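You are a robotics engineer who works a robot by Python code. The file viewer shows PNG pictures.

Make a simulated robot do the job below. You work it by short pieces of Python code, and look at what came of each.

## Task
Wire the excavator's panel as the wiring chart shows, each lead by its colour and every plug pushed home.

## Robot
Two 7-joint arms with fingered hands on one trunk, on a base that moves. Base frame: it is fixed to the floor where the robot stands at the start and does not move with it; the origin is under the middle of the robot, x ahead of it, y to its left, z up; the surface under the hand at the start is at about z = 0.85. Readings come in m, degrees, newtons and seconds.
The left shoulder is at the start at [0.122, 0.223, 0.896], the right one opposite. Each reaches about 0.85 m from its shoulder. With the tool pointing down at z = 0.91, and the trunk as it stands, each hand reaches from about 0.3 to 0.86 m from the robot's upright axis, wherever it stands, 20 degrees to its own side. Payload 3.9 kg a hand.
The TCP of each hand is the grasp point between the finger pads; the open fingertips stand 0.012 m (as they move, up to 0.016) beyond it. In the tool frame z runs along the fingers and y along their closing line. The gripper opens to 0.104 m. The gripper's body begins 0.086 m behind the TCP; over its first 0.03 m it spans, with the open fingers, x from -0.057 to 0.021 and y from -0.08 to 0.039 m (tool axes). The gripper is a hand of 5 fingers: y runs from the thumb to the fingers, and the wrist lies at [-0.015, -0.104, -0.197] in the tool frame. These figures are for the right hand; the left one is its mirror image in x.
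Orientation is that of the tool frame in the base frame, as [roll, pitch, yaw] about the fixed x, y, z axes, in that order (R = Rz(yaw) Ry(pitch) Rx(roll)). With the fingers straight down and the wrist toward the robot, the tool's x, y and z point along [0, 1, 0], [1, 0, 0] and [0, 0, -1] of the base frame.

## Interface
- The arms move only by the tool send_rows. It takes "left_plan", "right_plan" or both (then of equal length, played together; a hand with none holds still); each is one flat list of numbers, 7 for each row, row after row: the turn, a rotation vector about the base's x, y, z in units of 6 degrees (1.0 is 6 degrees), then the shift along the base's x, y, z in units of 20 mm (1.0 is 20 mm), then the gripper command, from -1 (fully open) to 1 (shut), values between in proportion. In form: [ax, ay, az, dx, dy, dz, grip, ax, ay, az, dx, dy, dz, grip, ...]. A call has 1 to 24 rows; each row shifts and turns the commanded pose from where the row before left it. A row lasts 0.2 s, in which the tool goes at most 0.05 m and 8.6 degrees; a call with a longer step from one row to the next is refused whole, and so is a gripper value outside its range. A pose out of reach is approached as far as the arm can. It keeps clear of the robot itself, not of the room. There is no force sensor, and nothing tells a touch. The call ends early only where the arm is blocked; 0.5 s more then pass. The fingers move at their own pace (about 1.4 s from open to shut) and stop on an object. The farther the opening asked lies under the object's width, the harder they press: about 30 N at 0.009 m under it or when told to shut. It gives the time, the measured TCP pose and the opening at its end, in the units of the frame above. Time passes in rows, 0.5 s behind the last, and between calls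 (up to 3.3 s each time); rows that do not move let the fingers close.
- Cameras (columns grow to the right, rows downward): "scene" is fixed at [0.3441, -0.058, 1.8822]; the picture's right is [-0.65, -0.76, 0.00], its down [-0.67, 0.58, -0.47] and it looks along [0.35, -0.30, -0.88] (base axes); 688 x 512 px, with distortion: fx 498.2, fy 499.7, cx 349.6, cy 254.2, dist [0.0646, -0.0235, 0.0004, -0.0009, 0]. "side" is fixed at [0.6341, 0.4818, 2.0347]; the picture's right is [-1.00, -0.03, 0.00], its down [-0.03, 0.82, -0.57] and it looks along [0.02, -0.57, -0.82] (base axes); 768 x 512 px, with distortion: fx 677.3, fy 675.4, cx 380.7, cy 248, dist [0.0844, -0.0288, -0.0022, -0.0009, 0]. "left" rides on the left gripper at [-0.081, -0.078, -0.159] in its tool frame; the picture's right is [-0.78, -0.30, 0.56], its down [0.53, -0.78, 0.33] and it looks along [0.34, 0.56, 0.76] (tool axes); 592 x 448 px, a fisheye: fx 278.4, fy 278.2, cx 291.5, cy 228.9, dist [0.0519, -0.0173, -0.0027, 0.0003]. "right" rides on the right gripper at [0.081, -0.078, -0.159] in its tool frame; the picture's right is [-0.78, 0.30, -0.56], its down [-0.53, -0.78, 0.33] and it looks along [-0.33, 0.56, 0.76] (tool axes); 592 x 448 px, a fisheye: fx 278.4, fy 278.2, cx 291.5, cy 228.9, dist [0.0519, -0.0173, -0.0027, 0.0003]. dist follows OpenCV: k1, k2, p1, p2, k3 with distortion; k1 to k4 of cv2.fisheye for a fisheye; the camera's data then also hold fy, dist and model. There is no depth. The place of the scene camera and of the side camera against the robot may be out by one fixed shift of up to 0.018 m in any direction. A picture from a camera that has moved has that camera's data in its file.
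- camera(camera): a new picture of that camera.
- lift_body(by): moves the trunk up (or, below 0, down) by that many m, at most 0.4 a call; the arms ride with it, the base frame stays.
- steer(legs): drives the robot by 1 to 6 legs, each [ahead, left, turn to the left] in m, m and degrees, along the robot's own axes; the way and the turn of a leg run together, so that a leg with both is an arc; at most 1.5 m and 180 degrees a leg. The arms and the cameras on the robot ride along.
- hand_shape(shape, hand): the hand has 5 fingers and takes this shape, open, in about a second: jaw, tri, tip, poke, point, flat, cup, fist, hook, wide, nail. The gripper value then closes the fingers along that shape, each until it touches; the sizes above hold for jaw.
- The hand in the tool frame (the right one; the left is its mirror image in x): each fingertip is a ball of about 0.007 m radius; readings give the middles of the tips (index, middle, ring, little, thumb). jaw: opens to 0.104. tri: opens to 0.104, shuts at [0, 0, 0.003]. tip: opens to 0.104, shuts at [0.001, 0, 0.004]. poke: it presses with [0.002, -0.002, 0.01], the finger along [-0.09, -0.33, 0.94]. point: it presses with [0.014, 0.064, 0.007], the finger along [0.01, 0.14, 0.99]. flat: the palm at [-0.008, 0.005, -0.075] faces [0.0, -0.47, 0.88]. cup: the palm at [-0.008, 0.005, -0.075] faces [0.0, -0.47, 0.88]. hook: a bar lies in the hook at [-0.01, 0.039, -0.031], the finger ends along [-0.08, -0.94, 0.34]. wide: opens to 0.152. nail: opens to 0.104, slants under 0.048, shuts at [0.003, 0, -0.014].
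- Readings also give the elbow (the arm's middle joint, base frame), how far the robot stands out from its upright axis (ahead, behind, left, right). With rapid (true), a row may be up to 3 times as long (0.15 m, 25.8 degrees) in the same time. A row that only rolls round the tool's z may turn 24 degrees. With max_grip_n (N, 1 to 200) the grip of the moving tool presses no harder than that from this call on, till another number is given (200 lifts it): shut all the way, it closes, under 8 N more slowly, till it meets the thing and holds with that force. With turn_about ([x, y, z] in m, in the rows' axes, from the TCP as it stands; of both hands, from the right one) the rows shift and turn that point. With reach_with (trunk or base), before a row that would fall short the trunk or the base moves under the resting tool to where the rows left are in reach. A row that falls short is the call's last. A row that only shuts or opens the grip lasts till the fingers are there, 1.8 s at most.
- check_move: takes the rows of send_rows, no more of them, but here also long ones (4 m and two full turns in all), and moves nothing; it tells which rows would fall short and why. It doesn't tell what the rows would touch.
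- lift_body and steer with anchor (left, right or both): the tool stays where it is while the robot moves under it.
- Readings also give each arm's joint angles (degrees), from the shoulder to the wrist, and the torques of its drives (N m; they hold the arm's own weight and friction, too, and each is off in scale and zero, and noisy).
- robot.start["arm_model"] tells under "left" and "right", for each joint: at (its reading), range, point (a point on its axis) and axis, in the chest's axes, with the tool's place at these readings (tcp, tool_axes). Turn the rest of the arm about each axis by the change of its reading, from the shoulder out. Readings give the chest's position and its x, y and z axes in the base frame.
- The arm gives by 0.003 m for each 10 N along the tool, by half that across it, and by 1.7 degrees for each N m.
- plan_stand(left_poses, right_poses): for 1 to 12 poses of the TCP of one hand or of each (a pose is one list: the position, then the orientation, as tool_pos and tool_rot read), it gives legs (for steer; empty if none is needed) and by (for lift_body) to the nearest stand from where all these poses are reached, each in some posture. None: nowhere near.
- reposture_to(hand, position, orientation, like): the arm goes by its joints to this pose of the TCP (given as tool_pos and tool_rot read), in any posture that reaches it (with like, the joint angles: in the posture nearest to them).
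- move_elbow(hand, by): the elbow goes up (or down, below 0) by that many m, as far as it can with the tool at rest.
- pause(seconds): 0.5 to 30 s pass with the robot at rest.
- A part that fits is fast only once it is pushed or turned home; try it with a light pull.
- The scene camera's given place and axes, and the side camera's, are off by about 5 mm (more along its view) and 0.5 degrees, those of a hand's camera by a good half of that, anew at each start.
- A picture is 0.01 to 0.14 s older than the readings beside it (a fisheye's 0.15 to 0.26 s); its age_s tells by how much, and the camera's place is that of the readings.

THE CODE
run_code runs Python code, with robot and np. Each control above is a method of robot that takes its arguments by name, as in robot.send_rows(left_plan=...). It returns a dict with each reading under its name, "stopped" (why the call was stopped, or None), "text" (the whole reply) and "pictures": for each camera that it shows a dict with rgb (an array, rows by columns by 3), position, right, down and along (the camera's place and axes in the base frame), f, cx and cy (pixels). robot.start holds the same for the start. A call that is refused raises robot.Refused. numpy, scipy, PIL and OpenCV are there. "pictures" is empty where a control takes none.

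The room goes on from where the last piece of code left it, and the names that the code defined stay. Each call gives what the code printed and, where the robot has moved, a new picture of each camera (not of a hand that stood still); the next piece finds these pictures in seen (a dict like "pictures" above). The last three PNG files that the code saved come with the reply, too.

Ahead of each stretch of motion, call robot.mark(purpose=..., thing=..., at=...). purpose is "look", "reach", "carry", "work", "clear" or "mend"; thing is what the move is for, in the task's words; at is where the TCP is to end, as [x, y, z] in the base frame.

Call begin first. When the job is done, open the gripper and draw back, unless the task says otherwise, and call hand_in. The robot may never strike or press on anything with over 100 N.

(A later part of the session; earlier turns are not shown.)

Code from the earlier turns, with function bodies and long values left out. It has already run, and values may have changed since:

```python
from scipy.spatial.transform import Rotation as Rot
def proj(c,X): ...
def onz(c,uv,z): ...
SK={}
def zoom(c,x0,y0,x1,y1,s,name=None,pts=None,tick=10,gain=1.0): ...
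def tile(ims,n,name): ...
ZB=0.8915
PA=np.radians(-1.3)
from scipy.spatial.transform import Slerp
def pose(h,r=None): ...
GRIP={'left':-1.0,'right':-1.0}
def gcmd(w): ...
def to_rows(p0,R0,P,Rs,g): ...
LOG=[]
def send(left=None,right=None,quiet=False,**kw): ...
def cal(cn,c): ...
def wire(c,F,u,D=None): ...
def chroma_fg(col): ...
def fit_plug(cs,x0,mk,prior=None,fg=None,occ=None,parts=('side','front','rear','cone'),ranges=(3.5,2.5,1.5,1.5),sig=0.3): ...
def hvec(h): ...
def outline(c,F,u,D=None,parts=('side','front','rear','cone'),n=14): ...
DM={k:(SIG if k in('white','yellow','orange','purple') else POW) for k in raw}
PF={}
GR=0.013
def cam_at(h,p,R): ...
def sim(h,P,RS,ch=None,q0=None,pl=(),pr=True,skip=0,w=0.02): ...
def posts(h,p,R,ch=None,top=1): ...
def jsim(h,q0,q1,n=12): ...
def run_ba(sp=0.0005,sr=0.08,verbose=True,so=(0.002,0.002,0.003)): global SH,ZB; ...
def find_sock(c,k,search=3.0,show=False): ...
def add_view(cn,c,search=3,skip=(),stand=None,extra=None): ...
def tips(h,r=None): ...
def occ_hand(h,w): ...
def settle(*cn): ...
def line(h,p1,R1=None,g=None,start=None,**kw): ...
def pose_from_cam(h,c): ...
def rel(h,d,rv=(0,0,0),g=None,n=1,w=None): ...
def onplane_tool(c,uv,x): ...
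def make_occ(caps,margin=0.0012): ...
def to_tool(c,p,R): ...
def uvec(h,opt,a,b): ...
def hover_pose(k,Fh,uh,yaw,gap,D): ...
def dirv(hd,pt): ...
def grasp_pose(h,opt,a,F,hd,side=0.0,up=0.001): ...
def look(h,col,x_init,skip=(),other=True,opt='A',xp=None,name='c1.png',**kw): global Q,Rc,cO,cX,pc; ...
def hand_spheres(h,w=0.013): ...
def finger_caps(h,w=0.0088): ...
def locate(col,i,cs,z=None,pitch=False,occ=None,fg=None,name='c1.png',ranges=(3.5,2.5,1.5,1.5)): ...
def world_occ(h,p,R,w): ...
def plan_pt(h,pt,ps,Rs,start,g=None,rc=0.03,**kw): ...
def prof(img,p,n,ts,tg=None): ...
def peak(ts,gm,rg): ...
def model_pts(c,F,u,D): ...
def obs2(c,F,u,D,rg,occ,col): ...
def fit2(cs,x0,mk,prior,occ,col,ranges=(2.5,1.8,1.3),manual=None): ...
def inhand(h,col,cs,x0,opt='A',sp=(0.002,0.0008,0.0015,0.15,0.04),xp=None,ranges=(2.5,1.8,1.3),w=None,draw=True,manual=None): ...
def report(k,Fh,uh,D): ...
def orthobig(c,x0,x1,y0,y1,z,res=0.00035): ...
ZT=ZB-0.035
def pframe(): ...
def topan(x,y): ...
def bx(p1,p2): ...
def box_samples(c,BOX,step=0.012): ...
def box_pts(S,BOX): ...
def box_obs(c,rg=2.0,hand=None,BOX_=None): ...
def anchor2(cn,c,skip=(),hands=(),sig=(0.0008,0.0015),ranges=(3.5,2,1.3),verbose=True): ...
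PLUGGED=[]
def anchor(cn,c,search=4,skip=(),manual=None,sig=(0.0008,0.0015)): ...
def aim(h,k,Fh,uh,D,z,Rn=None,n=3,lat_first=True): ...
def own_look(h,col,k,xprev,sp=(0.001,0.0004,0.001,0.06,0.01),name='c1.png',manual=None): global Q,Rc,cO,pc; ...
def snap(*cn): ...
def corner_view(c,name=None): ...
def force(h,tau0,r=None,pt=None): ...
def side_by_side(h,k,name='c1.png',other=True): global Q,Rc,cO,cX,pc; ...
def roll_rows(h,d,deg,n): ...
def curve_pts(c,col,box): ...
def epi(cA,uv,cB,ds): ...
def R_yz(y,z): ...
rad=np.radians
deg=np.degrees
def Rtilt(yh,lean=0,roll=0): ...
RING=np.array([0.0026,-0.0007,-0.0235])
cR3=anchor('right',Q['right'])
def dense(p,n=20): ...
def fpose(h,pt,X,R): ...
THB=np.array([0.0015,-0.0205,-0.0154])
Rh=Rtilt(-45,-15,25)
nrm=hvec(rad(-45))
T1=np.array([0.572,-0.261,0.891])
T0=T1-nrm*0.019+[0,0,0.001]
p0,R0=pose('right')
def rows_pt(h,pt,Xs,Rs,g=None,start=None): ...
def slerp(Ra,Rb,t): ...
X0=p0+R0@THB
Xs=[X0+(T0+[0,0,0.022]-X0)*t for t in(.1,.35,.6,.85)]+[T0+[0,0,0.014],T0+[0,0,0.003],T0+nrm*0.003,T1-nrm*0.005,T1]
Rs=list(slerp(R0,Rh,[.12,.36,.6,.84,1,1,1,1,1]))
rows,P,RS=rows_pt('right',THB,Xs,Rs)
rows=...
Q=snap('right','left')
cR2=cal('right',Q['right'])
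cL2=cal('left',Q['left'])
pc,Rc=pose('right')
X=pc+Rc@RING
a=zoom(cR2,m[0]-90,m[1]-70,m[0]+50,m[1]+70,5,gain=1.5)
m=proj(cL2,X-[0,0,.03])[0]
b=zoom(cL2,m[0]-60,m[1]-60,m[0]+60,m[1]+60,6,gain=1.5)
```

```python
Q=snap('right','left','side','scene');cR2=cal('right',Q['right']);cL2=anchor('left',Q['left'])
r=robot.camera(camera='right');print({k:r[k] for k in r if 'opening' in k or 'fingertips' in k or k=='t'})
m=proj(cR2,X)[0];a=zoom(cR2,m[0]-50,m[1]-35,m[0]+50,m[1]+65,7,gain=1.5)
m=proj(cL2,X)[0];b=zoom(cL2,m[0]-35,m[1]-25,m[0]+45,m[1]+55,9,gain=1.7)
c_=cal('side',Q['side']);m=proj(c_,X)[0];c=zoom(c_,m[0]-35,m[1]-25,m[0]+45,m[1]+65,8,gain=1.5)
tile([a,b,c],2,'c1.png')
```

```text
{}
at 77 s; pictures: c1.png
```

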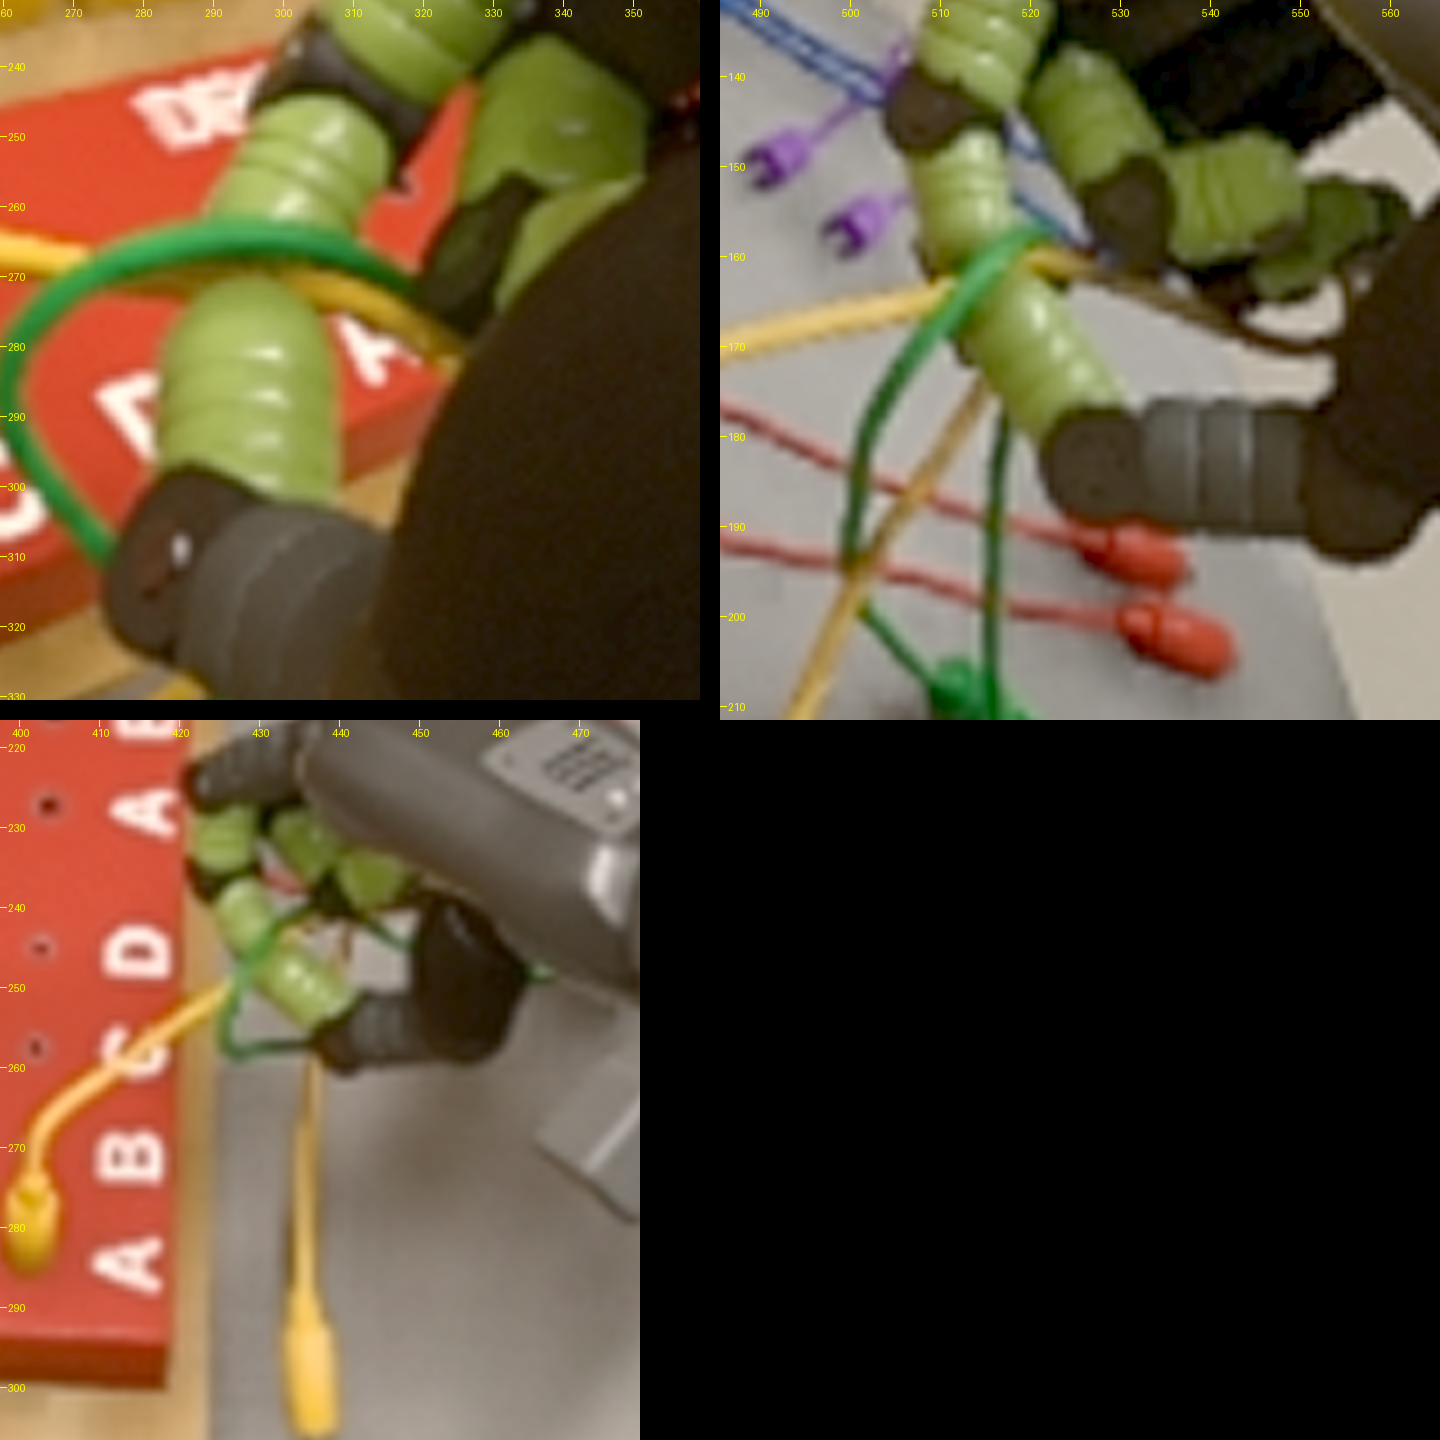

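```python
robot.mark(purpose='work',thing='green lead (lift it out of the yellow lead)',at=[0.555,-0.28,1.015])
send(right=rel('right',[-0.015,-0.005,0.06],n=5,w=[.6,1,1,1,1]),max_grip_n=2)
def view(X,cams,hw=60,s=6,name='c1.png',gain=1.5):
    Qs=snap(*cams);ims=[]
    for cn in cams:
        c=cal(cn,Qs[cn]);m=proj(c,X)[0];px=np.linalg.norm(np.diff(proj(c,[X,X+0.001*c['right']]),axis=0));hh=int(hw*px)
        ims.append(zoom(c,m[0]-hh,m[1]-hh,m[0]+hh,m[1]+hh,max(2,int(330/hh)),gain=gain))
    tile(ims,2,name);return Qs
pc,Rc=pose('right');Q=view(pc+Rc@RING-[0,0,0.04],['right','left'],hw=85)
```

```text
t 78.1 stopped: None chest [0.1071, -0.0881, 1.2556] base [0.1293, -0.1004, -22.8]
right [0.5532, -0.2796, 1.011] [155.1, -15.3, 45.2] open 0.0 
   q [49.1, 12.1, -73.9, 114.8, -13.7, -111.3, 95.1] elbow [0.267, -0.4527, 1.0465] 
   tips [0.0049, 0.0027, -0.0146] [0.0026, -0.0107, -0.0145] tau [14.99, -2.11, 3.56, 3.9, -1.22, 0.37, -0.05]
at 78 s; pictures: scene, right, side, c1.png
```

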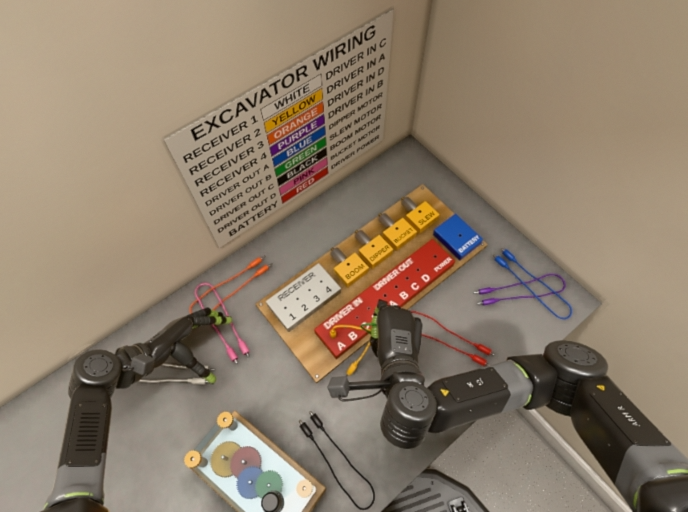

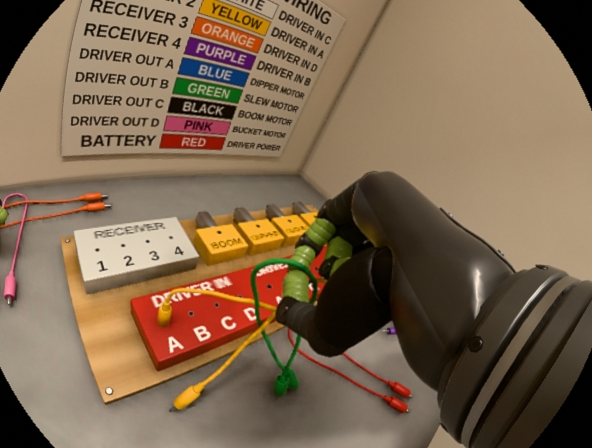

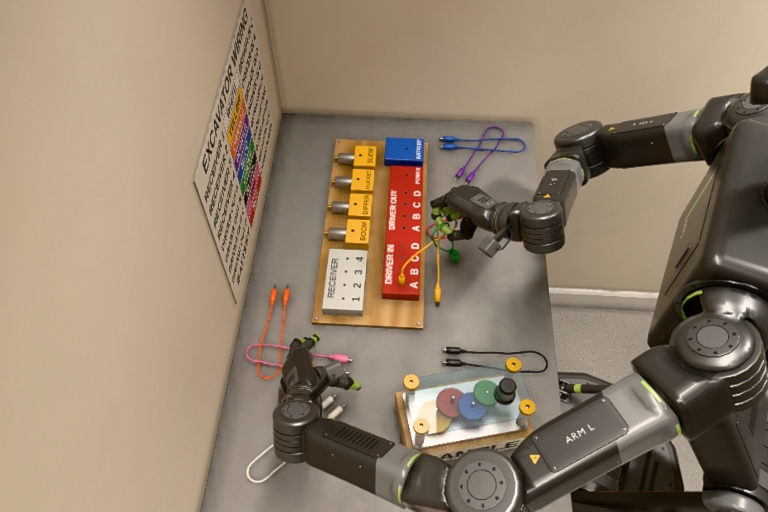

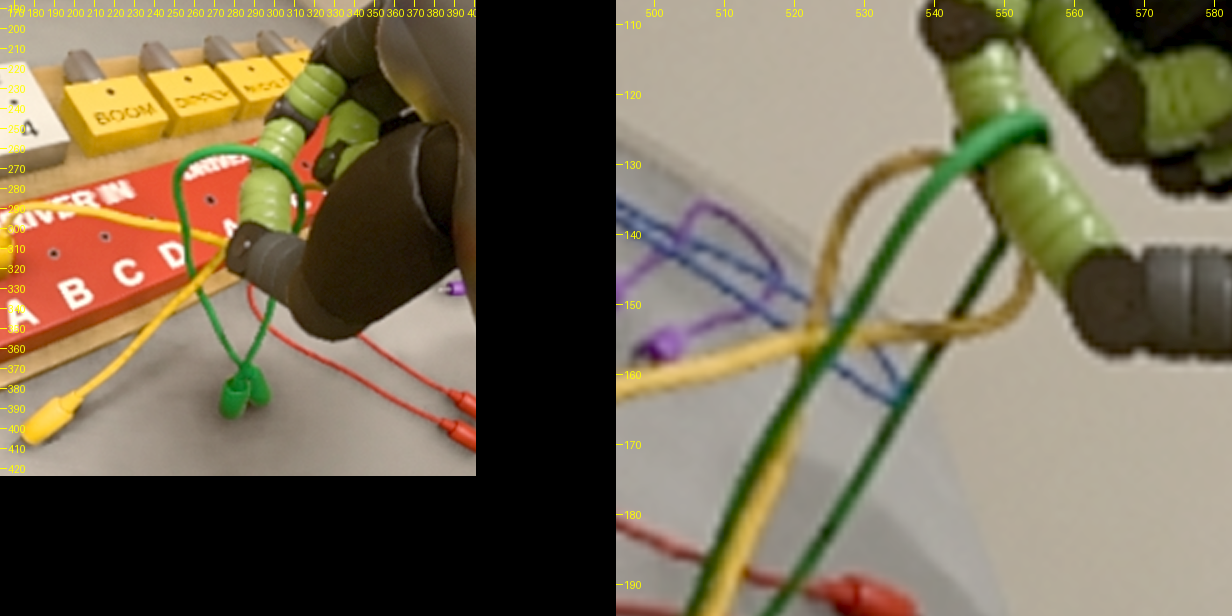

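```python
Rl=Rtilt(-40,-5,0);p0,R0=pose('right');X=p0+R0@RING;print(X)
rows,P,RS=plan_pt('right',RING,[X+[-0.005,-0.012,0.16]],[Rl],(p0,R0),n=10)
sim('right',P,RS)
robot.mark(purpose='work',thing='green lead (lift it out of the yellow lead)',at=list(map(float,P[-1])))
send(right=rows,max_grip_n=6)
pc,Rc=pose('right');Q=view(pc+Rc@RING-[0,0,0.17],['right','left','side','scene'],hw=110)
```

```text
[ 0.5436 -0.2743  1.032 ]
right 10 rows; joint margin [  4   1  -1  -4  -7  -9 -12 -14 -15 -15] 
 arm [135 142 151 162 173 185 198 220 228 228] 
 hand [137 157 177 197 218 238 258 276 287 291] 
 q end [  70.    5.  -46.  108.   28. -130.   74.]
t 82.2 stopped: None chest [0.1071, -0.0891, 1.2564] base [0.1294, -0.1003, -22.7]
right [0.5421, -0.2871, 1.1703] [-180.0, -5.0, 50.0] open 0.0 
   q [110.7, 20.3, -92.3, 108.0, 72.8, -93.8, 105.4] elbow [0.2927, -0.5112, 1.3665] 
   tips [0.0049, 0.0027, -0.0146] [0.0023, -0.0075, -0.015] tau [17.61, 1.19, 4.54, -2.96, -1.09, -0.3, 0.0]
at 83 s; pictures: scene, right, side, c1.png
```

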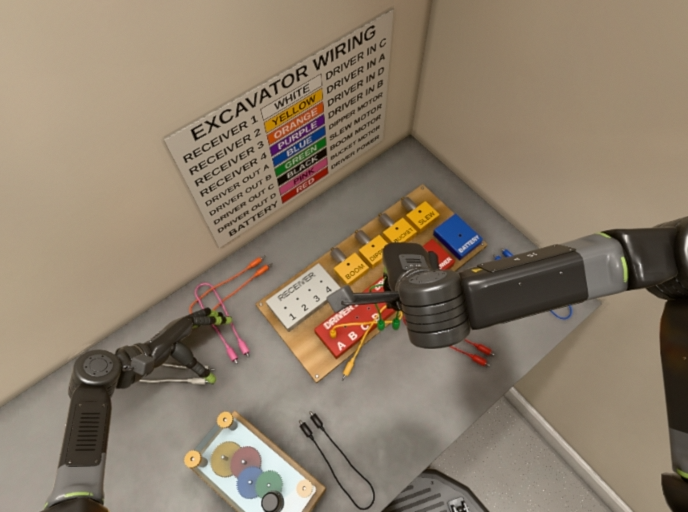

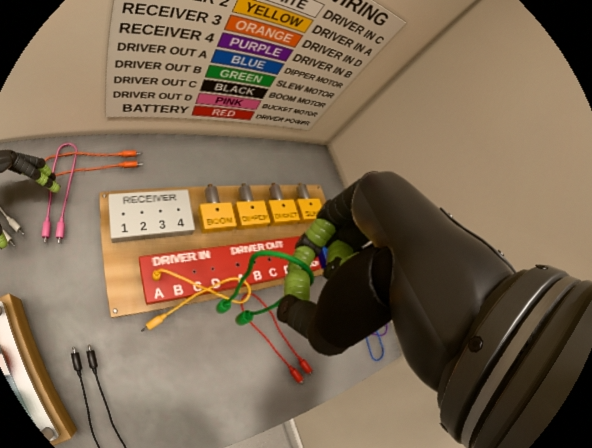

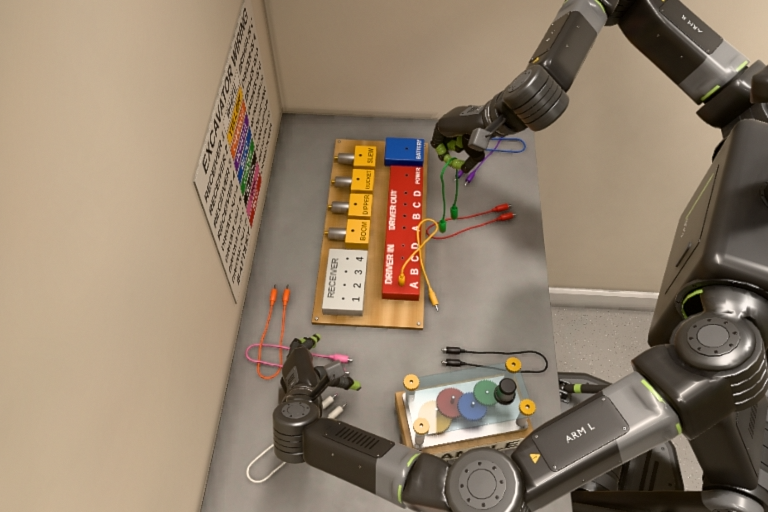

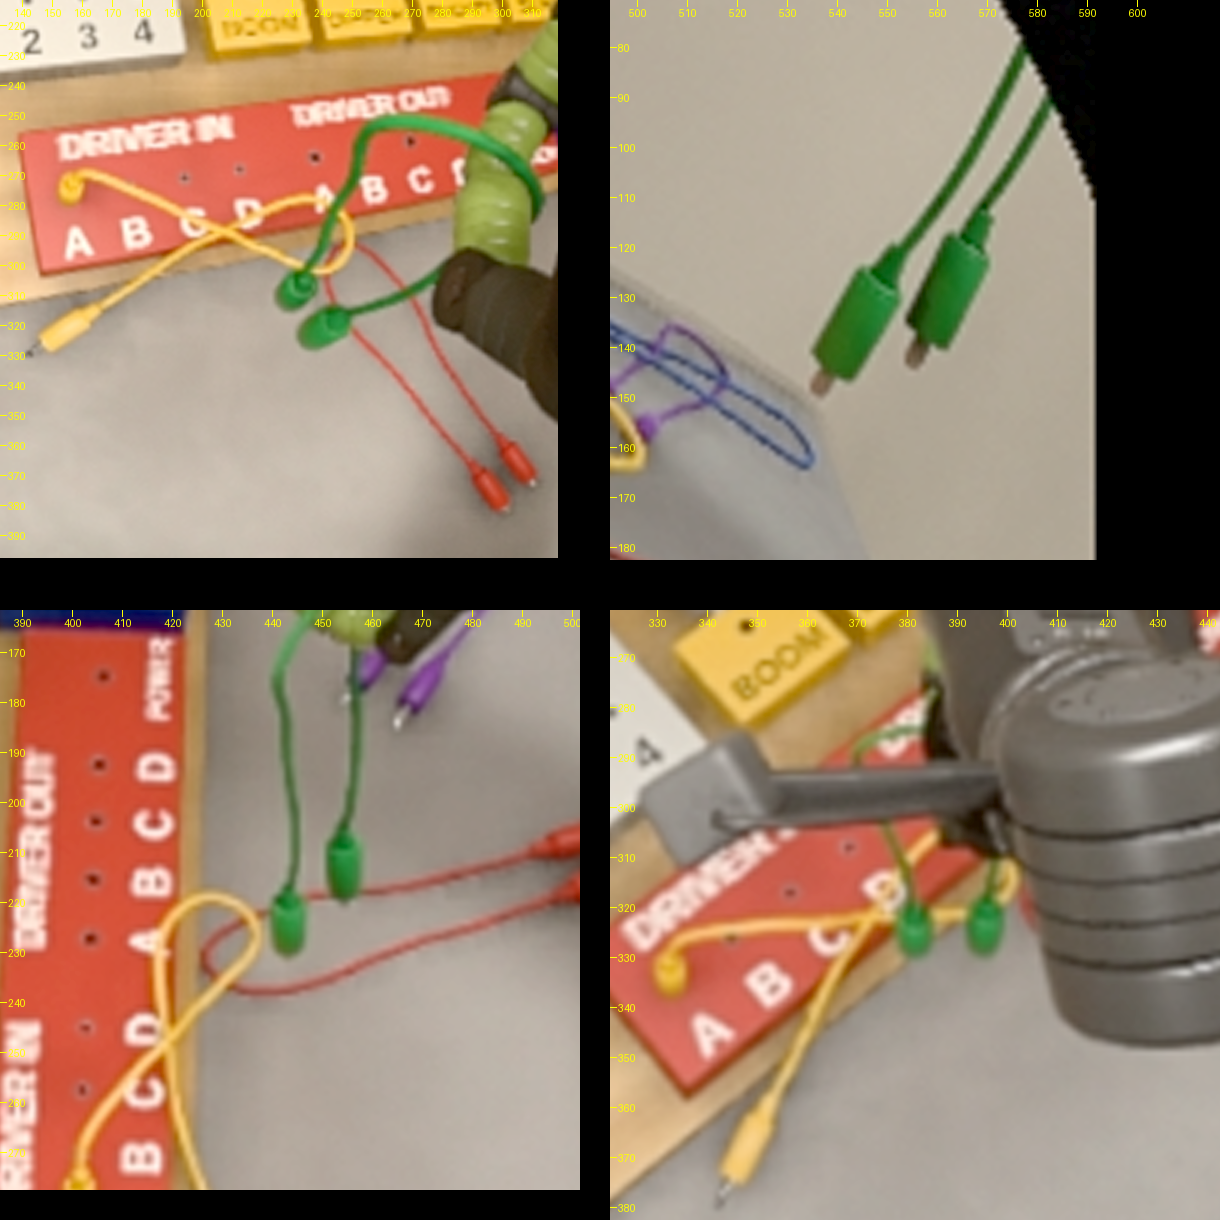

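```python
p0,R0=pose('right');X=p0+R0@RING;TD=np.array([0.425,-0.15,ZT]);dv=hvec(rad(-73))
arc=[TD+dv*r_*np.sin(rad(t))+[0,0,r_*np.cos(rad(t))] for t,r_ in((0,0.215),(15,0.197),(35,0.197),(55,0.2),(72,0.203),(83.5,0.207))]
print(np.round(arc,3));Re=Rtilt(-42,5,0)
rows,P,RS=plan_pt('right',RING,[[0.47,-0.20,1.13]]+arc,[Re]*7,(p0,R0),rc=0.03,v=0.032)
sim('right',P,RS,pl=PLUGGED);print(len(rows))
robot.mark(purpose='carry',thing='green lead (lay it on the table, free of the yellow)',at=list(map(float,P[-1])))
send(right=rows)
pc,Rc=pose('right');Q=view(pc+Rc@RING-dv*0.08,['right','side'],hw=130)
```

```text
[[ 0.425 -0.15   1.066]
 [ 0.44  -0.199  1.041]
 [ 0.458 -0.258  1.012]
 [ 0.473 -0.307  0.966]
 [ 0.481 -0.335  0.914]
 [ 0.485 -0.347  0.875]]
right 18 rows; joint margin [21 18 15 13 13 14 14 14 17 20 23 25 26 23 21 19 19 18] 
 arm [163 180 199 222 247 266 276 257 259 238 218 200 186 176 169 165 164 164] 
 hand [264 251 240 213 185 157 130 120 137 159 149 131 110  86  59  31  13   7] 
 q end [  88.   17. -129.  107.   43.  -77.  128.]
18
t 87.0 stopped: None chest [0.1072, -0.0874, 1.2587] base [0.1294, -0.1003, -22.7]
right [0.4824, -0.3508, 0.8517] [-179.9, 5.3, 48.2] open 0.0 
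   q [82.4, 20.4, -121.4, 107.2, 38.9, -82.4, 122.1] elbow [0.3004, -0.5193, 1.2077] 
   tips [0.0049, 0.0027, -0.0146] [0.0023, -0.0075, -0.015] tau [16.3, 0.21, 3.71, 0.7, -0.81, -0.68, -0.06]
at 87 s; pictures: scene, right, side
```

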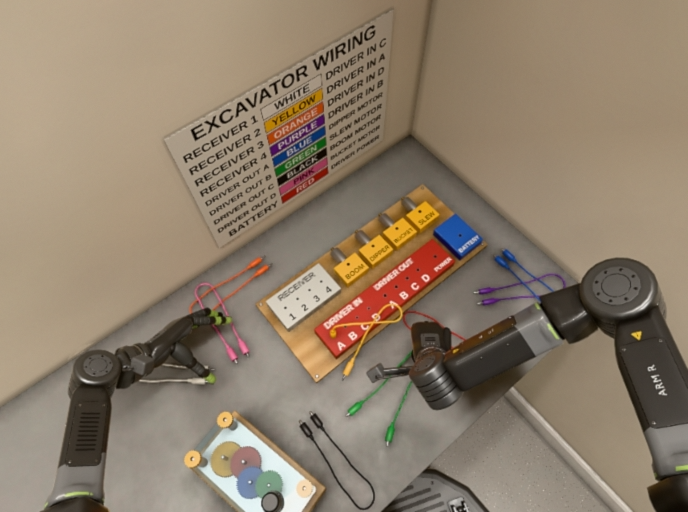

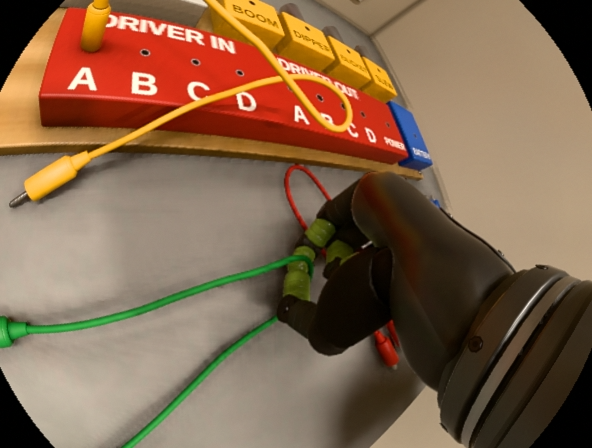

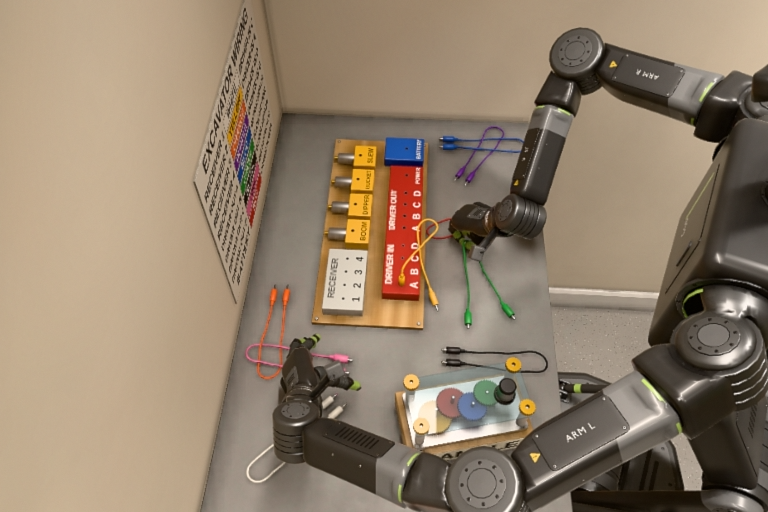

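```python
Q=snap('right','left','side','scene');cS=cal('scene',Q['scene']);cD=cal('side',Q['side']);cR=anchor('right',Q['right']);cL=anchor('left',Q['left'])
print(cR['nudge'],list(cR['obs']))
def seed(col,i,c,uv_front,uv_rear):
    z=ZT+DM[col]['R'];a=onz(c,uv_front,z);b=onz(c,uv_rear,z);d=a-b;hd=np.arctan2(d[1],d[0]);PF[col,i]=((a+b)/2+hvec(hd)*DM[col]['L']/2,hd);print(col,i,PF[col,i][0],deg(hd))
seed('yellow',1,cR,(33,191),(72,167));seed('green',0,cD,(468,325),(468,314));seed('green',1,cD,(513,318),(507,308))
ims=locate('yellow',1,[cD,cS,cL,cR],pitch=True,name=None)+locate('green',0,[cD,cS],name=None)+locate('green',1,[cD,cS],name=None)
tile([i.resize((340,340)) for i in ims],4,'c1.png')
```

```text
[ 0.0001 -0.0015 -0.0013  0.0009  0.0003 -0.0008] ['IB', 'IC', 'ID', 'OB', 'OD', 'PW', 'BAT', 'DIP', 'BUC']
yellow 1 [ 0.5468 -0.203   0.857 ] 119.2771781331772
green 0 [ 0.4838 -0.1558  0.8575] 87.83854547879459
green 1 [ 0.3945 -0.175   0.8575] 114.44194009496606
yellow 1 [ 0.548  -0.2018  0.8562] [111.  -17.8] moved [ 1.1  1.2 -0.8] [46, 46, 46, 46] rms 0.65
green 0 [ 0.484  -0.1593  0.86  ] [89.7  0.3] moved [ 0.2 -3.5  2.5] [46, 46] rms 0.84
green 1 [ 0.3952 -0.1784  0.8583] [122.5  -0.1] moved [ 0.7 -3.5  0.8] [35, 32] rms 0.77
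at 87 s; pictures: c1.png
```

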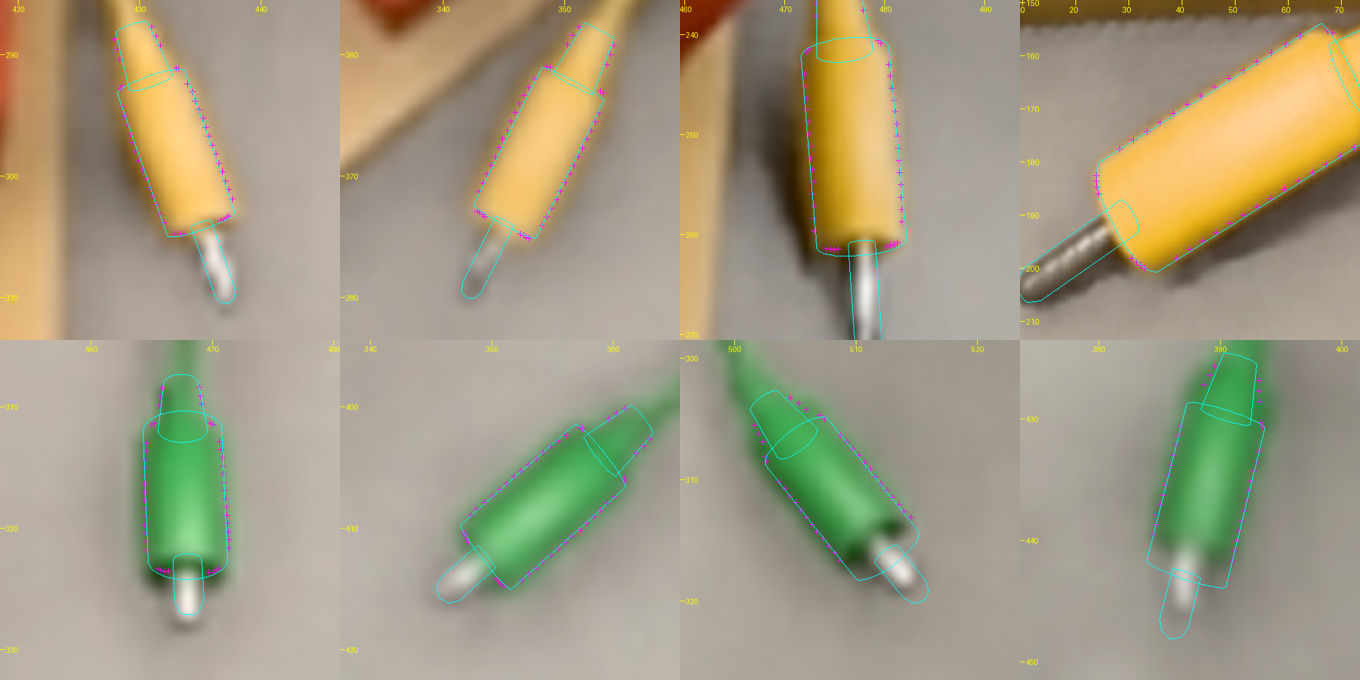

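```python
a=orthobig(cR3,0.55,0.80,-0.33,-0.13,ZB,0.0003);b=orthobig(cR3,0.55,0.80,-0.33,-0.13,ZT+0.009,0.0003)
tile([a,b],2,'c1.png')
print(PA,{k:np.round(v,4).tolist() for k,v in SK.items()})
```

```text
-0.022689280275926284 {'R1': [0.7323, -0.1908, 0.8861], 'R2': [0.7316, -0.2228, 0.8861], 'R3': [0.7309, -0.2547, 0.8861], 'R4': [0.7303, -0.2867, 0.8861], 'IA': [0.6185, -0.2284, 0.8861], 'IB': [0.6177, -0.2604, 0.8861], 'IC': [0.6171, -0.2923, 0.8861], 'ID': [0.6163, -0.3242, 0.8861], 'OA': [0.6153, -0.3703, 0.8861], 'OB': [0.6146, -0.4024, 0.8861], 'OC': [0.6139, -0.4344, 0.8861], 'OD': [0.6132, -0.4664, 0.8861], 'PW': [0.612, -0.5183, 0.8861], 'BAT': [0.6133, -0.5993, 0.8861], 'BOOM': [0.7237, -0.3586, 0.8861], 'DIP': [0.7221, -0.4306, 0.8861], 'BUC': [0.7206, -0.5027, 0.8861], 'SLEW': [0.7191, -0.5746, 0.8861], 's1': [0.5828, -0.1545, 0.8654], 's2': [0.7844, -0.159, 0.8654], 's3': [0.7735, -0.6407, 0.8655]}
at 87 s; pictures: c1.png
```

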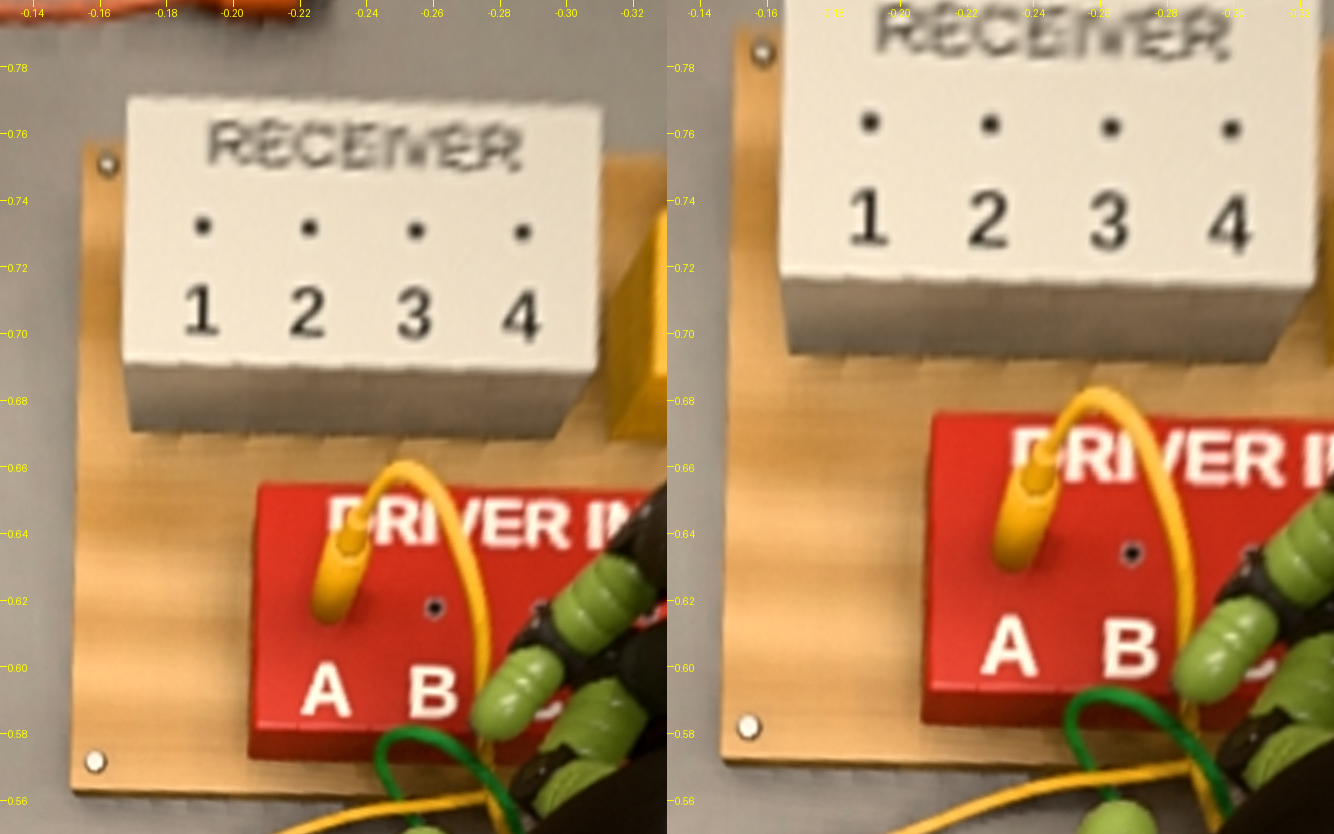

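```python
for l,r_,kw,r in LOG:
    t=r['right_fingertips'];print(r['t'],r['right_opening'],t[0],t[4],end=' | ')
print()
F,hd=PF['yellow',1];u3=dirv(hd,rad(-17.8));G=F-u3*GR;print(G,u3)
nrm=hvec(hd-np.pi/2)
Rs_=Rtilt(deg(hd)-90,24,3);IDX=np.array([0.004,0.033,0.004])
S0=G+nrm*0.0137;S0[2]=0.864
p0,R0=pose('right');X=p0+R0@IDX
rows0=rel('right',[0,0,0.002],g=gcmd(0.03))
p1=p0+[0,0,0.002]
rows,P,RS=plan_pt('right',IDX,[X+[0,0,0.07],S0+[-0.012,-0.03,0.085],S0+[-0.002,0,0.045]],[R0,slerp(R0,Rs_,0.85),Rs_],(p1,R0),rc=0.03)
rows[:,6]=np.interp(np.arange(len(rows)),[0,2,5],[gcmd(0.032),gcmd(0.04),gcmd(0.052)])
sim('right',P,RS,pl=PLUGGED);print(np.round([p+R@IDX for p,R in zip(P,RS)],3))
```

```text
8.7 0.0197 [-0.0001, 0.0169, 0.0038] [-0.0003, -0.0176, 0.0027] | 13.6 0.0197 [-0.0001, 0.0169, 0.0038] [-0.0003, -0.0176, 0.0027] | 21.6 0.0197 [-0.0001, 0.0169, 0.0038] [-0.0003, -0.0176, 0.0027] | 23.6 0.0088 [0.0011, 0.0098, 0.0037] [0.0004, -0.0102, 0.0036] | 27.9 0.0002 [0.0005, 0.0073, 0.0033] [0.0007, -0.0058, 0.0029] | 32.0 0.0212 [0.0009, 0.0166, 0.0042] [-0.0002, -0.0184, 0.0031] | 33.9 0.0034 [0.0009, 0.0102, 0.0048] [0.0007, -0.0105, 0.0047] | 35.2 0.0001 [0.0019, 0.0034, 0.0037] [0.0001, -0.0081, 0.0035] | 38.9 0.0211 [0.003, 0.0175, -0.0142] [0.0022, -0.019, -0.0146] | 40.2 0.0213 [0.0027, 0.0178, -0.0125] [0.0022, -0.019, -0.0146] | 40.7 0.0213 [0.0027, 0.0178, -0.0125] [0.0022, -0.019, -0.0146] | 41.4 0.0114 [0.004, 0.0116, -0.0123] [0.0031, -0.0143, -0.015] | 42.6 0.0064 [0.004, 0.009, -0.0135] [0.0037, -0.0127, -0.0147] | 44.6 0.0064 [0.004, 0.009, -0.0135] [0.0037, -0.0127, -0.0147] | 49.4 0.0064 [0.004, 0.009, -0.0135] [0.0037, -0.0127, -0.0147] | 50.2 0.0064 [0.004, 0.009, -0.0135] [0.0037, -0.0127, -0.0147] | 51.5 0.0064 [0.004, 0.009, -0.0135] [0.0037, -0.0127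, -0.0147] | 52.8 0.0057 [0.0027, 0.0097, -0.0125] [0.0023, -0.012, -0.0148] | 54.2 0.0157 [0.003, 0.0158, -0.0127] [0.001, -0.0159, -0.0147] | 56.0 0.0053 [0.0033, 0.0087, -0.0126] [0.0022, -0.0119, -0.0159] | 57.4 0.0059 [0.0047, 0.0091, -0.0137] [0.0008, -0.0124, -0.0166] | 57.9 0.0053 [0.0047, 0.0091, -0.0137] [0.0001, -0.0124, -0.0171] | 59.0 0.0058 [0.0047, 0.0091, -0.0137] [0.0028, -0.0111, -0.0157] | 60.5 0.0166 [0.004, 0.0158, -0.0148] [0.0019, -0.0165, -0.0155] | 62.9 0.0009 [0.0026, 0.0055, -0.0116] [0.0026, -0.0125, -0.0148] | 63.8 0.0014 [0.0037, 0.0068, -0.0129] [0.0006, -0.0117, -0.0159] | 65.2 0.0 [0.0034, 0.0058, -0.0118] [0.0029, -0.011, -0.0154] | 67.5 0.0207 [0.0015, 0.0178, -0.0132] [0.0028, -0.0187, -0.0148] | 71.3 0.0261 [0.0019, 0.0192, -0.014] [0.0015, -0.0205, -0.0154] | 73.6 0.0261 [0.0021, 0.0206, -0.014] [0.0015, -0.0205, -0.0154] | 75.3 0.0059 [0.0039, 0.0071, -0.013] [0.0025, -0.0128, -0.0136] | 78.1 0.0 [0.0049, 0.0027, -0.0146] [0.0026, -0.0107, -0.0145] | 82.2 0.0 [0.0049, 0.0027, -0.0146] [0.0023, -0.0075, -0.015] | 87.0 0.0 [0.0049, 0.0027, -0.0146] [0.0023, -0.0075, -0.015] | 
[ 0.5524 -0.2133  0.8602] [-0.3408  0.889  -0.3057]
right 13 rows; joint margin [26 29 28 29 27 25 24 22 21 19 18 15 15] 
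 arm [147 140 144 152 162 172 182 192 203 214 231 229 224] 
 hand [23 61 77 78 78 78 79 80 80 73 61 49 44] 
 q end [ 100.    1. -132.  109.   31.  -61.   88.]
[[ 0.509 -0.37   0.862]
 [ 0.51  -0.368  0.901]
 [ 0.514 -0.355  0.919]
 [ 0.519 -0.34   0.925]
 [ 0.525 -0.324  0.928]
 [ 0.53  -0.309  0.932]
 [ 0.535 -0.293  0.936]
 [ 0.54  -0.278  0.939]
 [ 0.545 -0.262  0.943]
 [ 0.55  -0.247  0.943]
 [ 0.558 -0.224  0.93 ]
 [ 0.562 -0.212  0.914]
 [ 0.563 -0.208  0.909]]
at 87 s; pictures: none, as the robot has not moved
```

```python
Rs_=Rtilt(deg(hd)-90,12,3)
rows,P,RS=plan_pt('right',IDX,[X+[-0.003,0,0.09],S0+[-0.015,-0.04,0.10],S0+[-0.002,0,0.04]],[R0,slerp(R0,Rs_,0.8),Rs_],(p1,R0),rc=0.03)
rows[:,6]=np.interp(np.arange(len(rows)),[0,1,4],[gcmd(0.032),gcmd(0.04),gcmd(0.052)])
sim('right',P,RS,pl=PLUGGED,pr=False)
robot.mark(purpose='clear',thing='green lead',at=list(map(float,P[2])))
send(right=np.r_[rows0,rows[:3]],quiet=True)
robot.mark(purpose='reach',thing='yellow lead, second plug',at=list(map(float,P[-1])))
r=send(right=rows[3:]);print(r['right_fingertips'])
Q=snap('right','left','side','scene');cS=cal('scene',Q['scene']);cD=cal('side',Q['side']);cR=anchor('right',Q['right']);cL=anchor('left',Q['left']);pc,Rc=pose_from_cam('right',cR)
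print(cR['nudge'],list(cR['obs']),'index',pc+Rc@np.array(r['right_fingertips'][0]))
ims=locate('yellow',1,[cD,cL,cR],pitch=True,name='c1.png')
```

```text
t 91.0 stopped: None chest [0.107, -0.0888, 1.2578] base [0.1294, -0.1003, -22.7]
right [0.5329, -0.223, 0.9061] [177.0, 11.8, 110.9] open 0.0515 
   q [92.2, 12.5, -123.3, 109.0, 30.1, -53.4, 80.4] elbow [0.3331, -0.4872, 1.2595] 
   tips [0.0005, 0.0324, -0.011] [0.0001, -0.0338, -0.0127] tau [17.7, -0.26, 4.29, -0.66, -0.74, -0.19, -0.06]
[[0.0005, 0.0324, -0.011], [-0.0091, -0.0034, -0.0474], [-0.0247, -0.0068, -0.0563], [-0.0365, -0.0083, -0.063], [0.0001, -0.0338, -0.0127]]
[ 0.0001 -0.0001  0.0003  0.0009 -0.0007  0.0002] ['R1', 'OD', 'PW', 'BAT'] index [ 0.562  -0.2092  0.9176]
yellow 1 [ 0.5486 -0.202   0.8566] [110.8 -17.5] moved [ 0.6 -0.2  0.4] [46, 46, 46] rms 0.62
at 91 s; pictures: scene, right, side, c1.png
```

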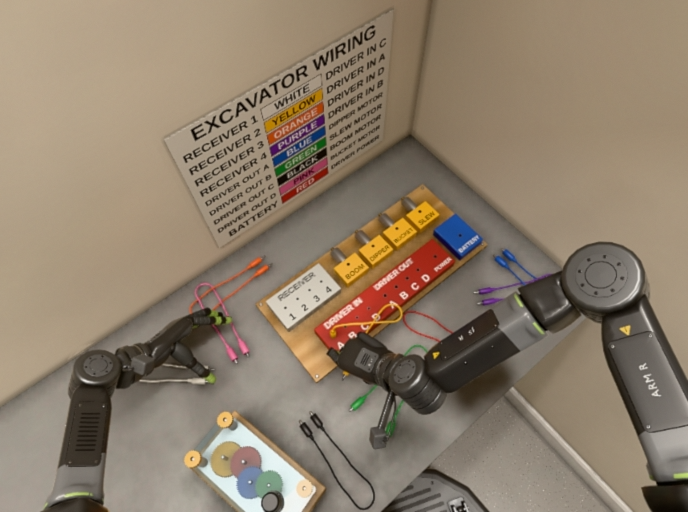

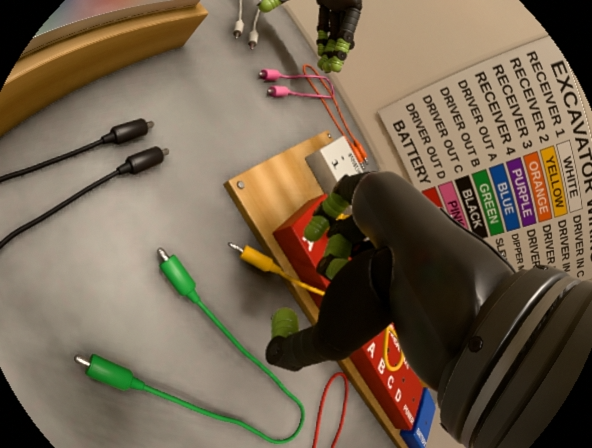

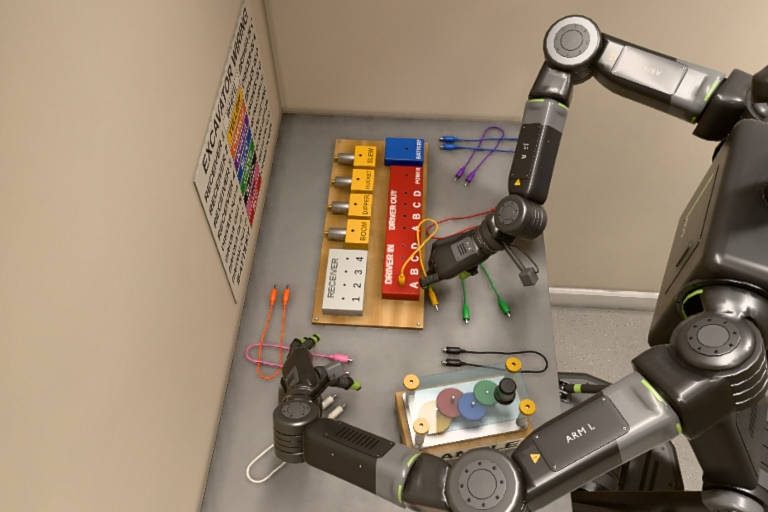

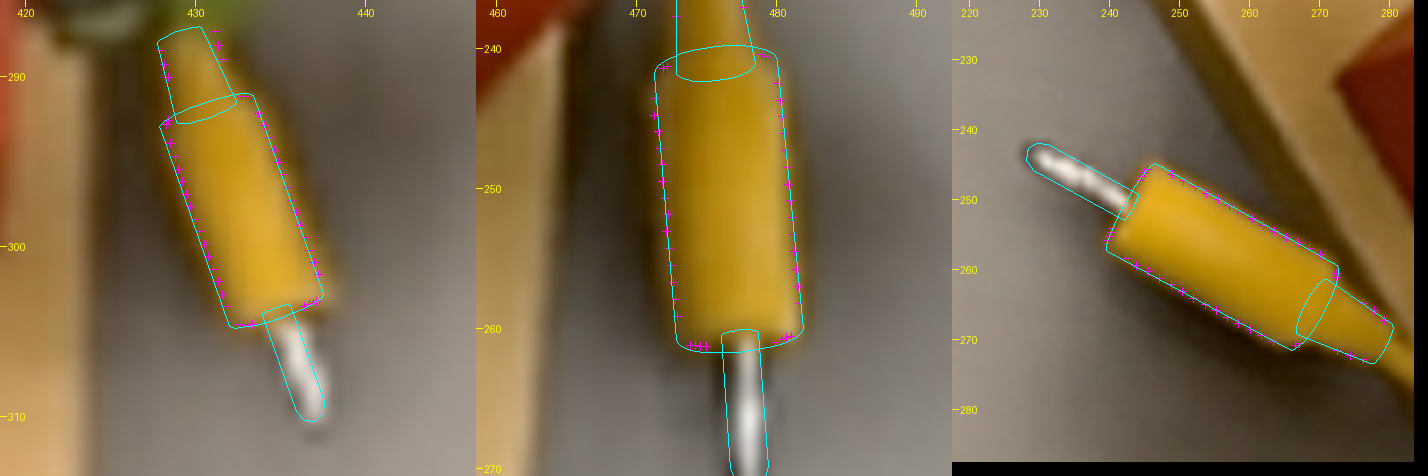

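```python
F,hd=PF['yellow',1];u3=dirv(hd,rad(-17.5));G=F-u3*GR;nrm=hvec(hd-np.pi/2);S0=G+nrm*0.0140;S0[2]=0.864
Rs_=Rtilt(deg(hd)-90,12,0);IDX=np.array([0.001,0.046,0.004])
rows,P,RS=plan_pt('right',IDX,[S0+[-0.003,0,0.022]],[Rs_],(pc,Rc),g=gcmd(0.078),n=3)
robot.mark(purpose='reach',thing='yellow lead, second plug',at=list(map(float,S0-Rs_@IDX)))
r=send(right=rows);print(r['right_fingertips'])
Q=snap('right','left');cR=anchor('right',Q['right']);cL=anchor('left',Q['left']);pc,Rc=pose_from_cam('right',cR)
X=pc+Rc@np.array(r['right_fingertips'][0]);print(cR['nudge'],list(cR['obs']),'index',X,S0)
m=proj(cL,X)[0];b=zoom(cL,m[0]-45,m[1]-60,m[0]+45,m[1]+45,6,gain=1.5,pts=list(proj(cL,[X,S0])))
m=proj(cR,X)[0];a=zoom(cR,m[0]-60,m[1]-50,m[0]+45,m[1]+55,6,gain=1.5,pts=list(proj(cR,[X,S0])));tile([a,b],2,'c1.png')
```

```text
t 92.1 stopped: None chest [0.1081, -0.0891, 1.2523] base [0.1294, -0.1003, -22.7]
right [0.5191, -0.2252, 0.8909] [179.7, 11.8, 110.8] open 0.0813 
   q [89.0, 13.8, -120.8, 109.5, 31.9, -56.4, 76.4] elbow [0.3276, -0.488, 1.2372] 
   tips [0.0, 0.0464, 0.0044] [0.0, -0.0472, 0.0025] tau [17.65, 0.53, 4.23, 0.38, -0.73, -0.28, -0.07]
[[0.0, 0.0464, 0.0044], [-0.0091, -0.0034, -0.0474], [-0.0247, -0.0068, -0.0563], [-0.0365, -0.0083, -0.063], [0.0, -0.0472, 0.0025]]
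[ 0.0003 -0.0006 -0.0001  0.0001 -0.0001 -0.0003] ['R1', 'PW'] index [ 0.5631 -0.21    0.8866] [ 0.5661 -0.2086  0.864 ]
at 92 s; pictures: scene, right, side, c1.png
```

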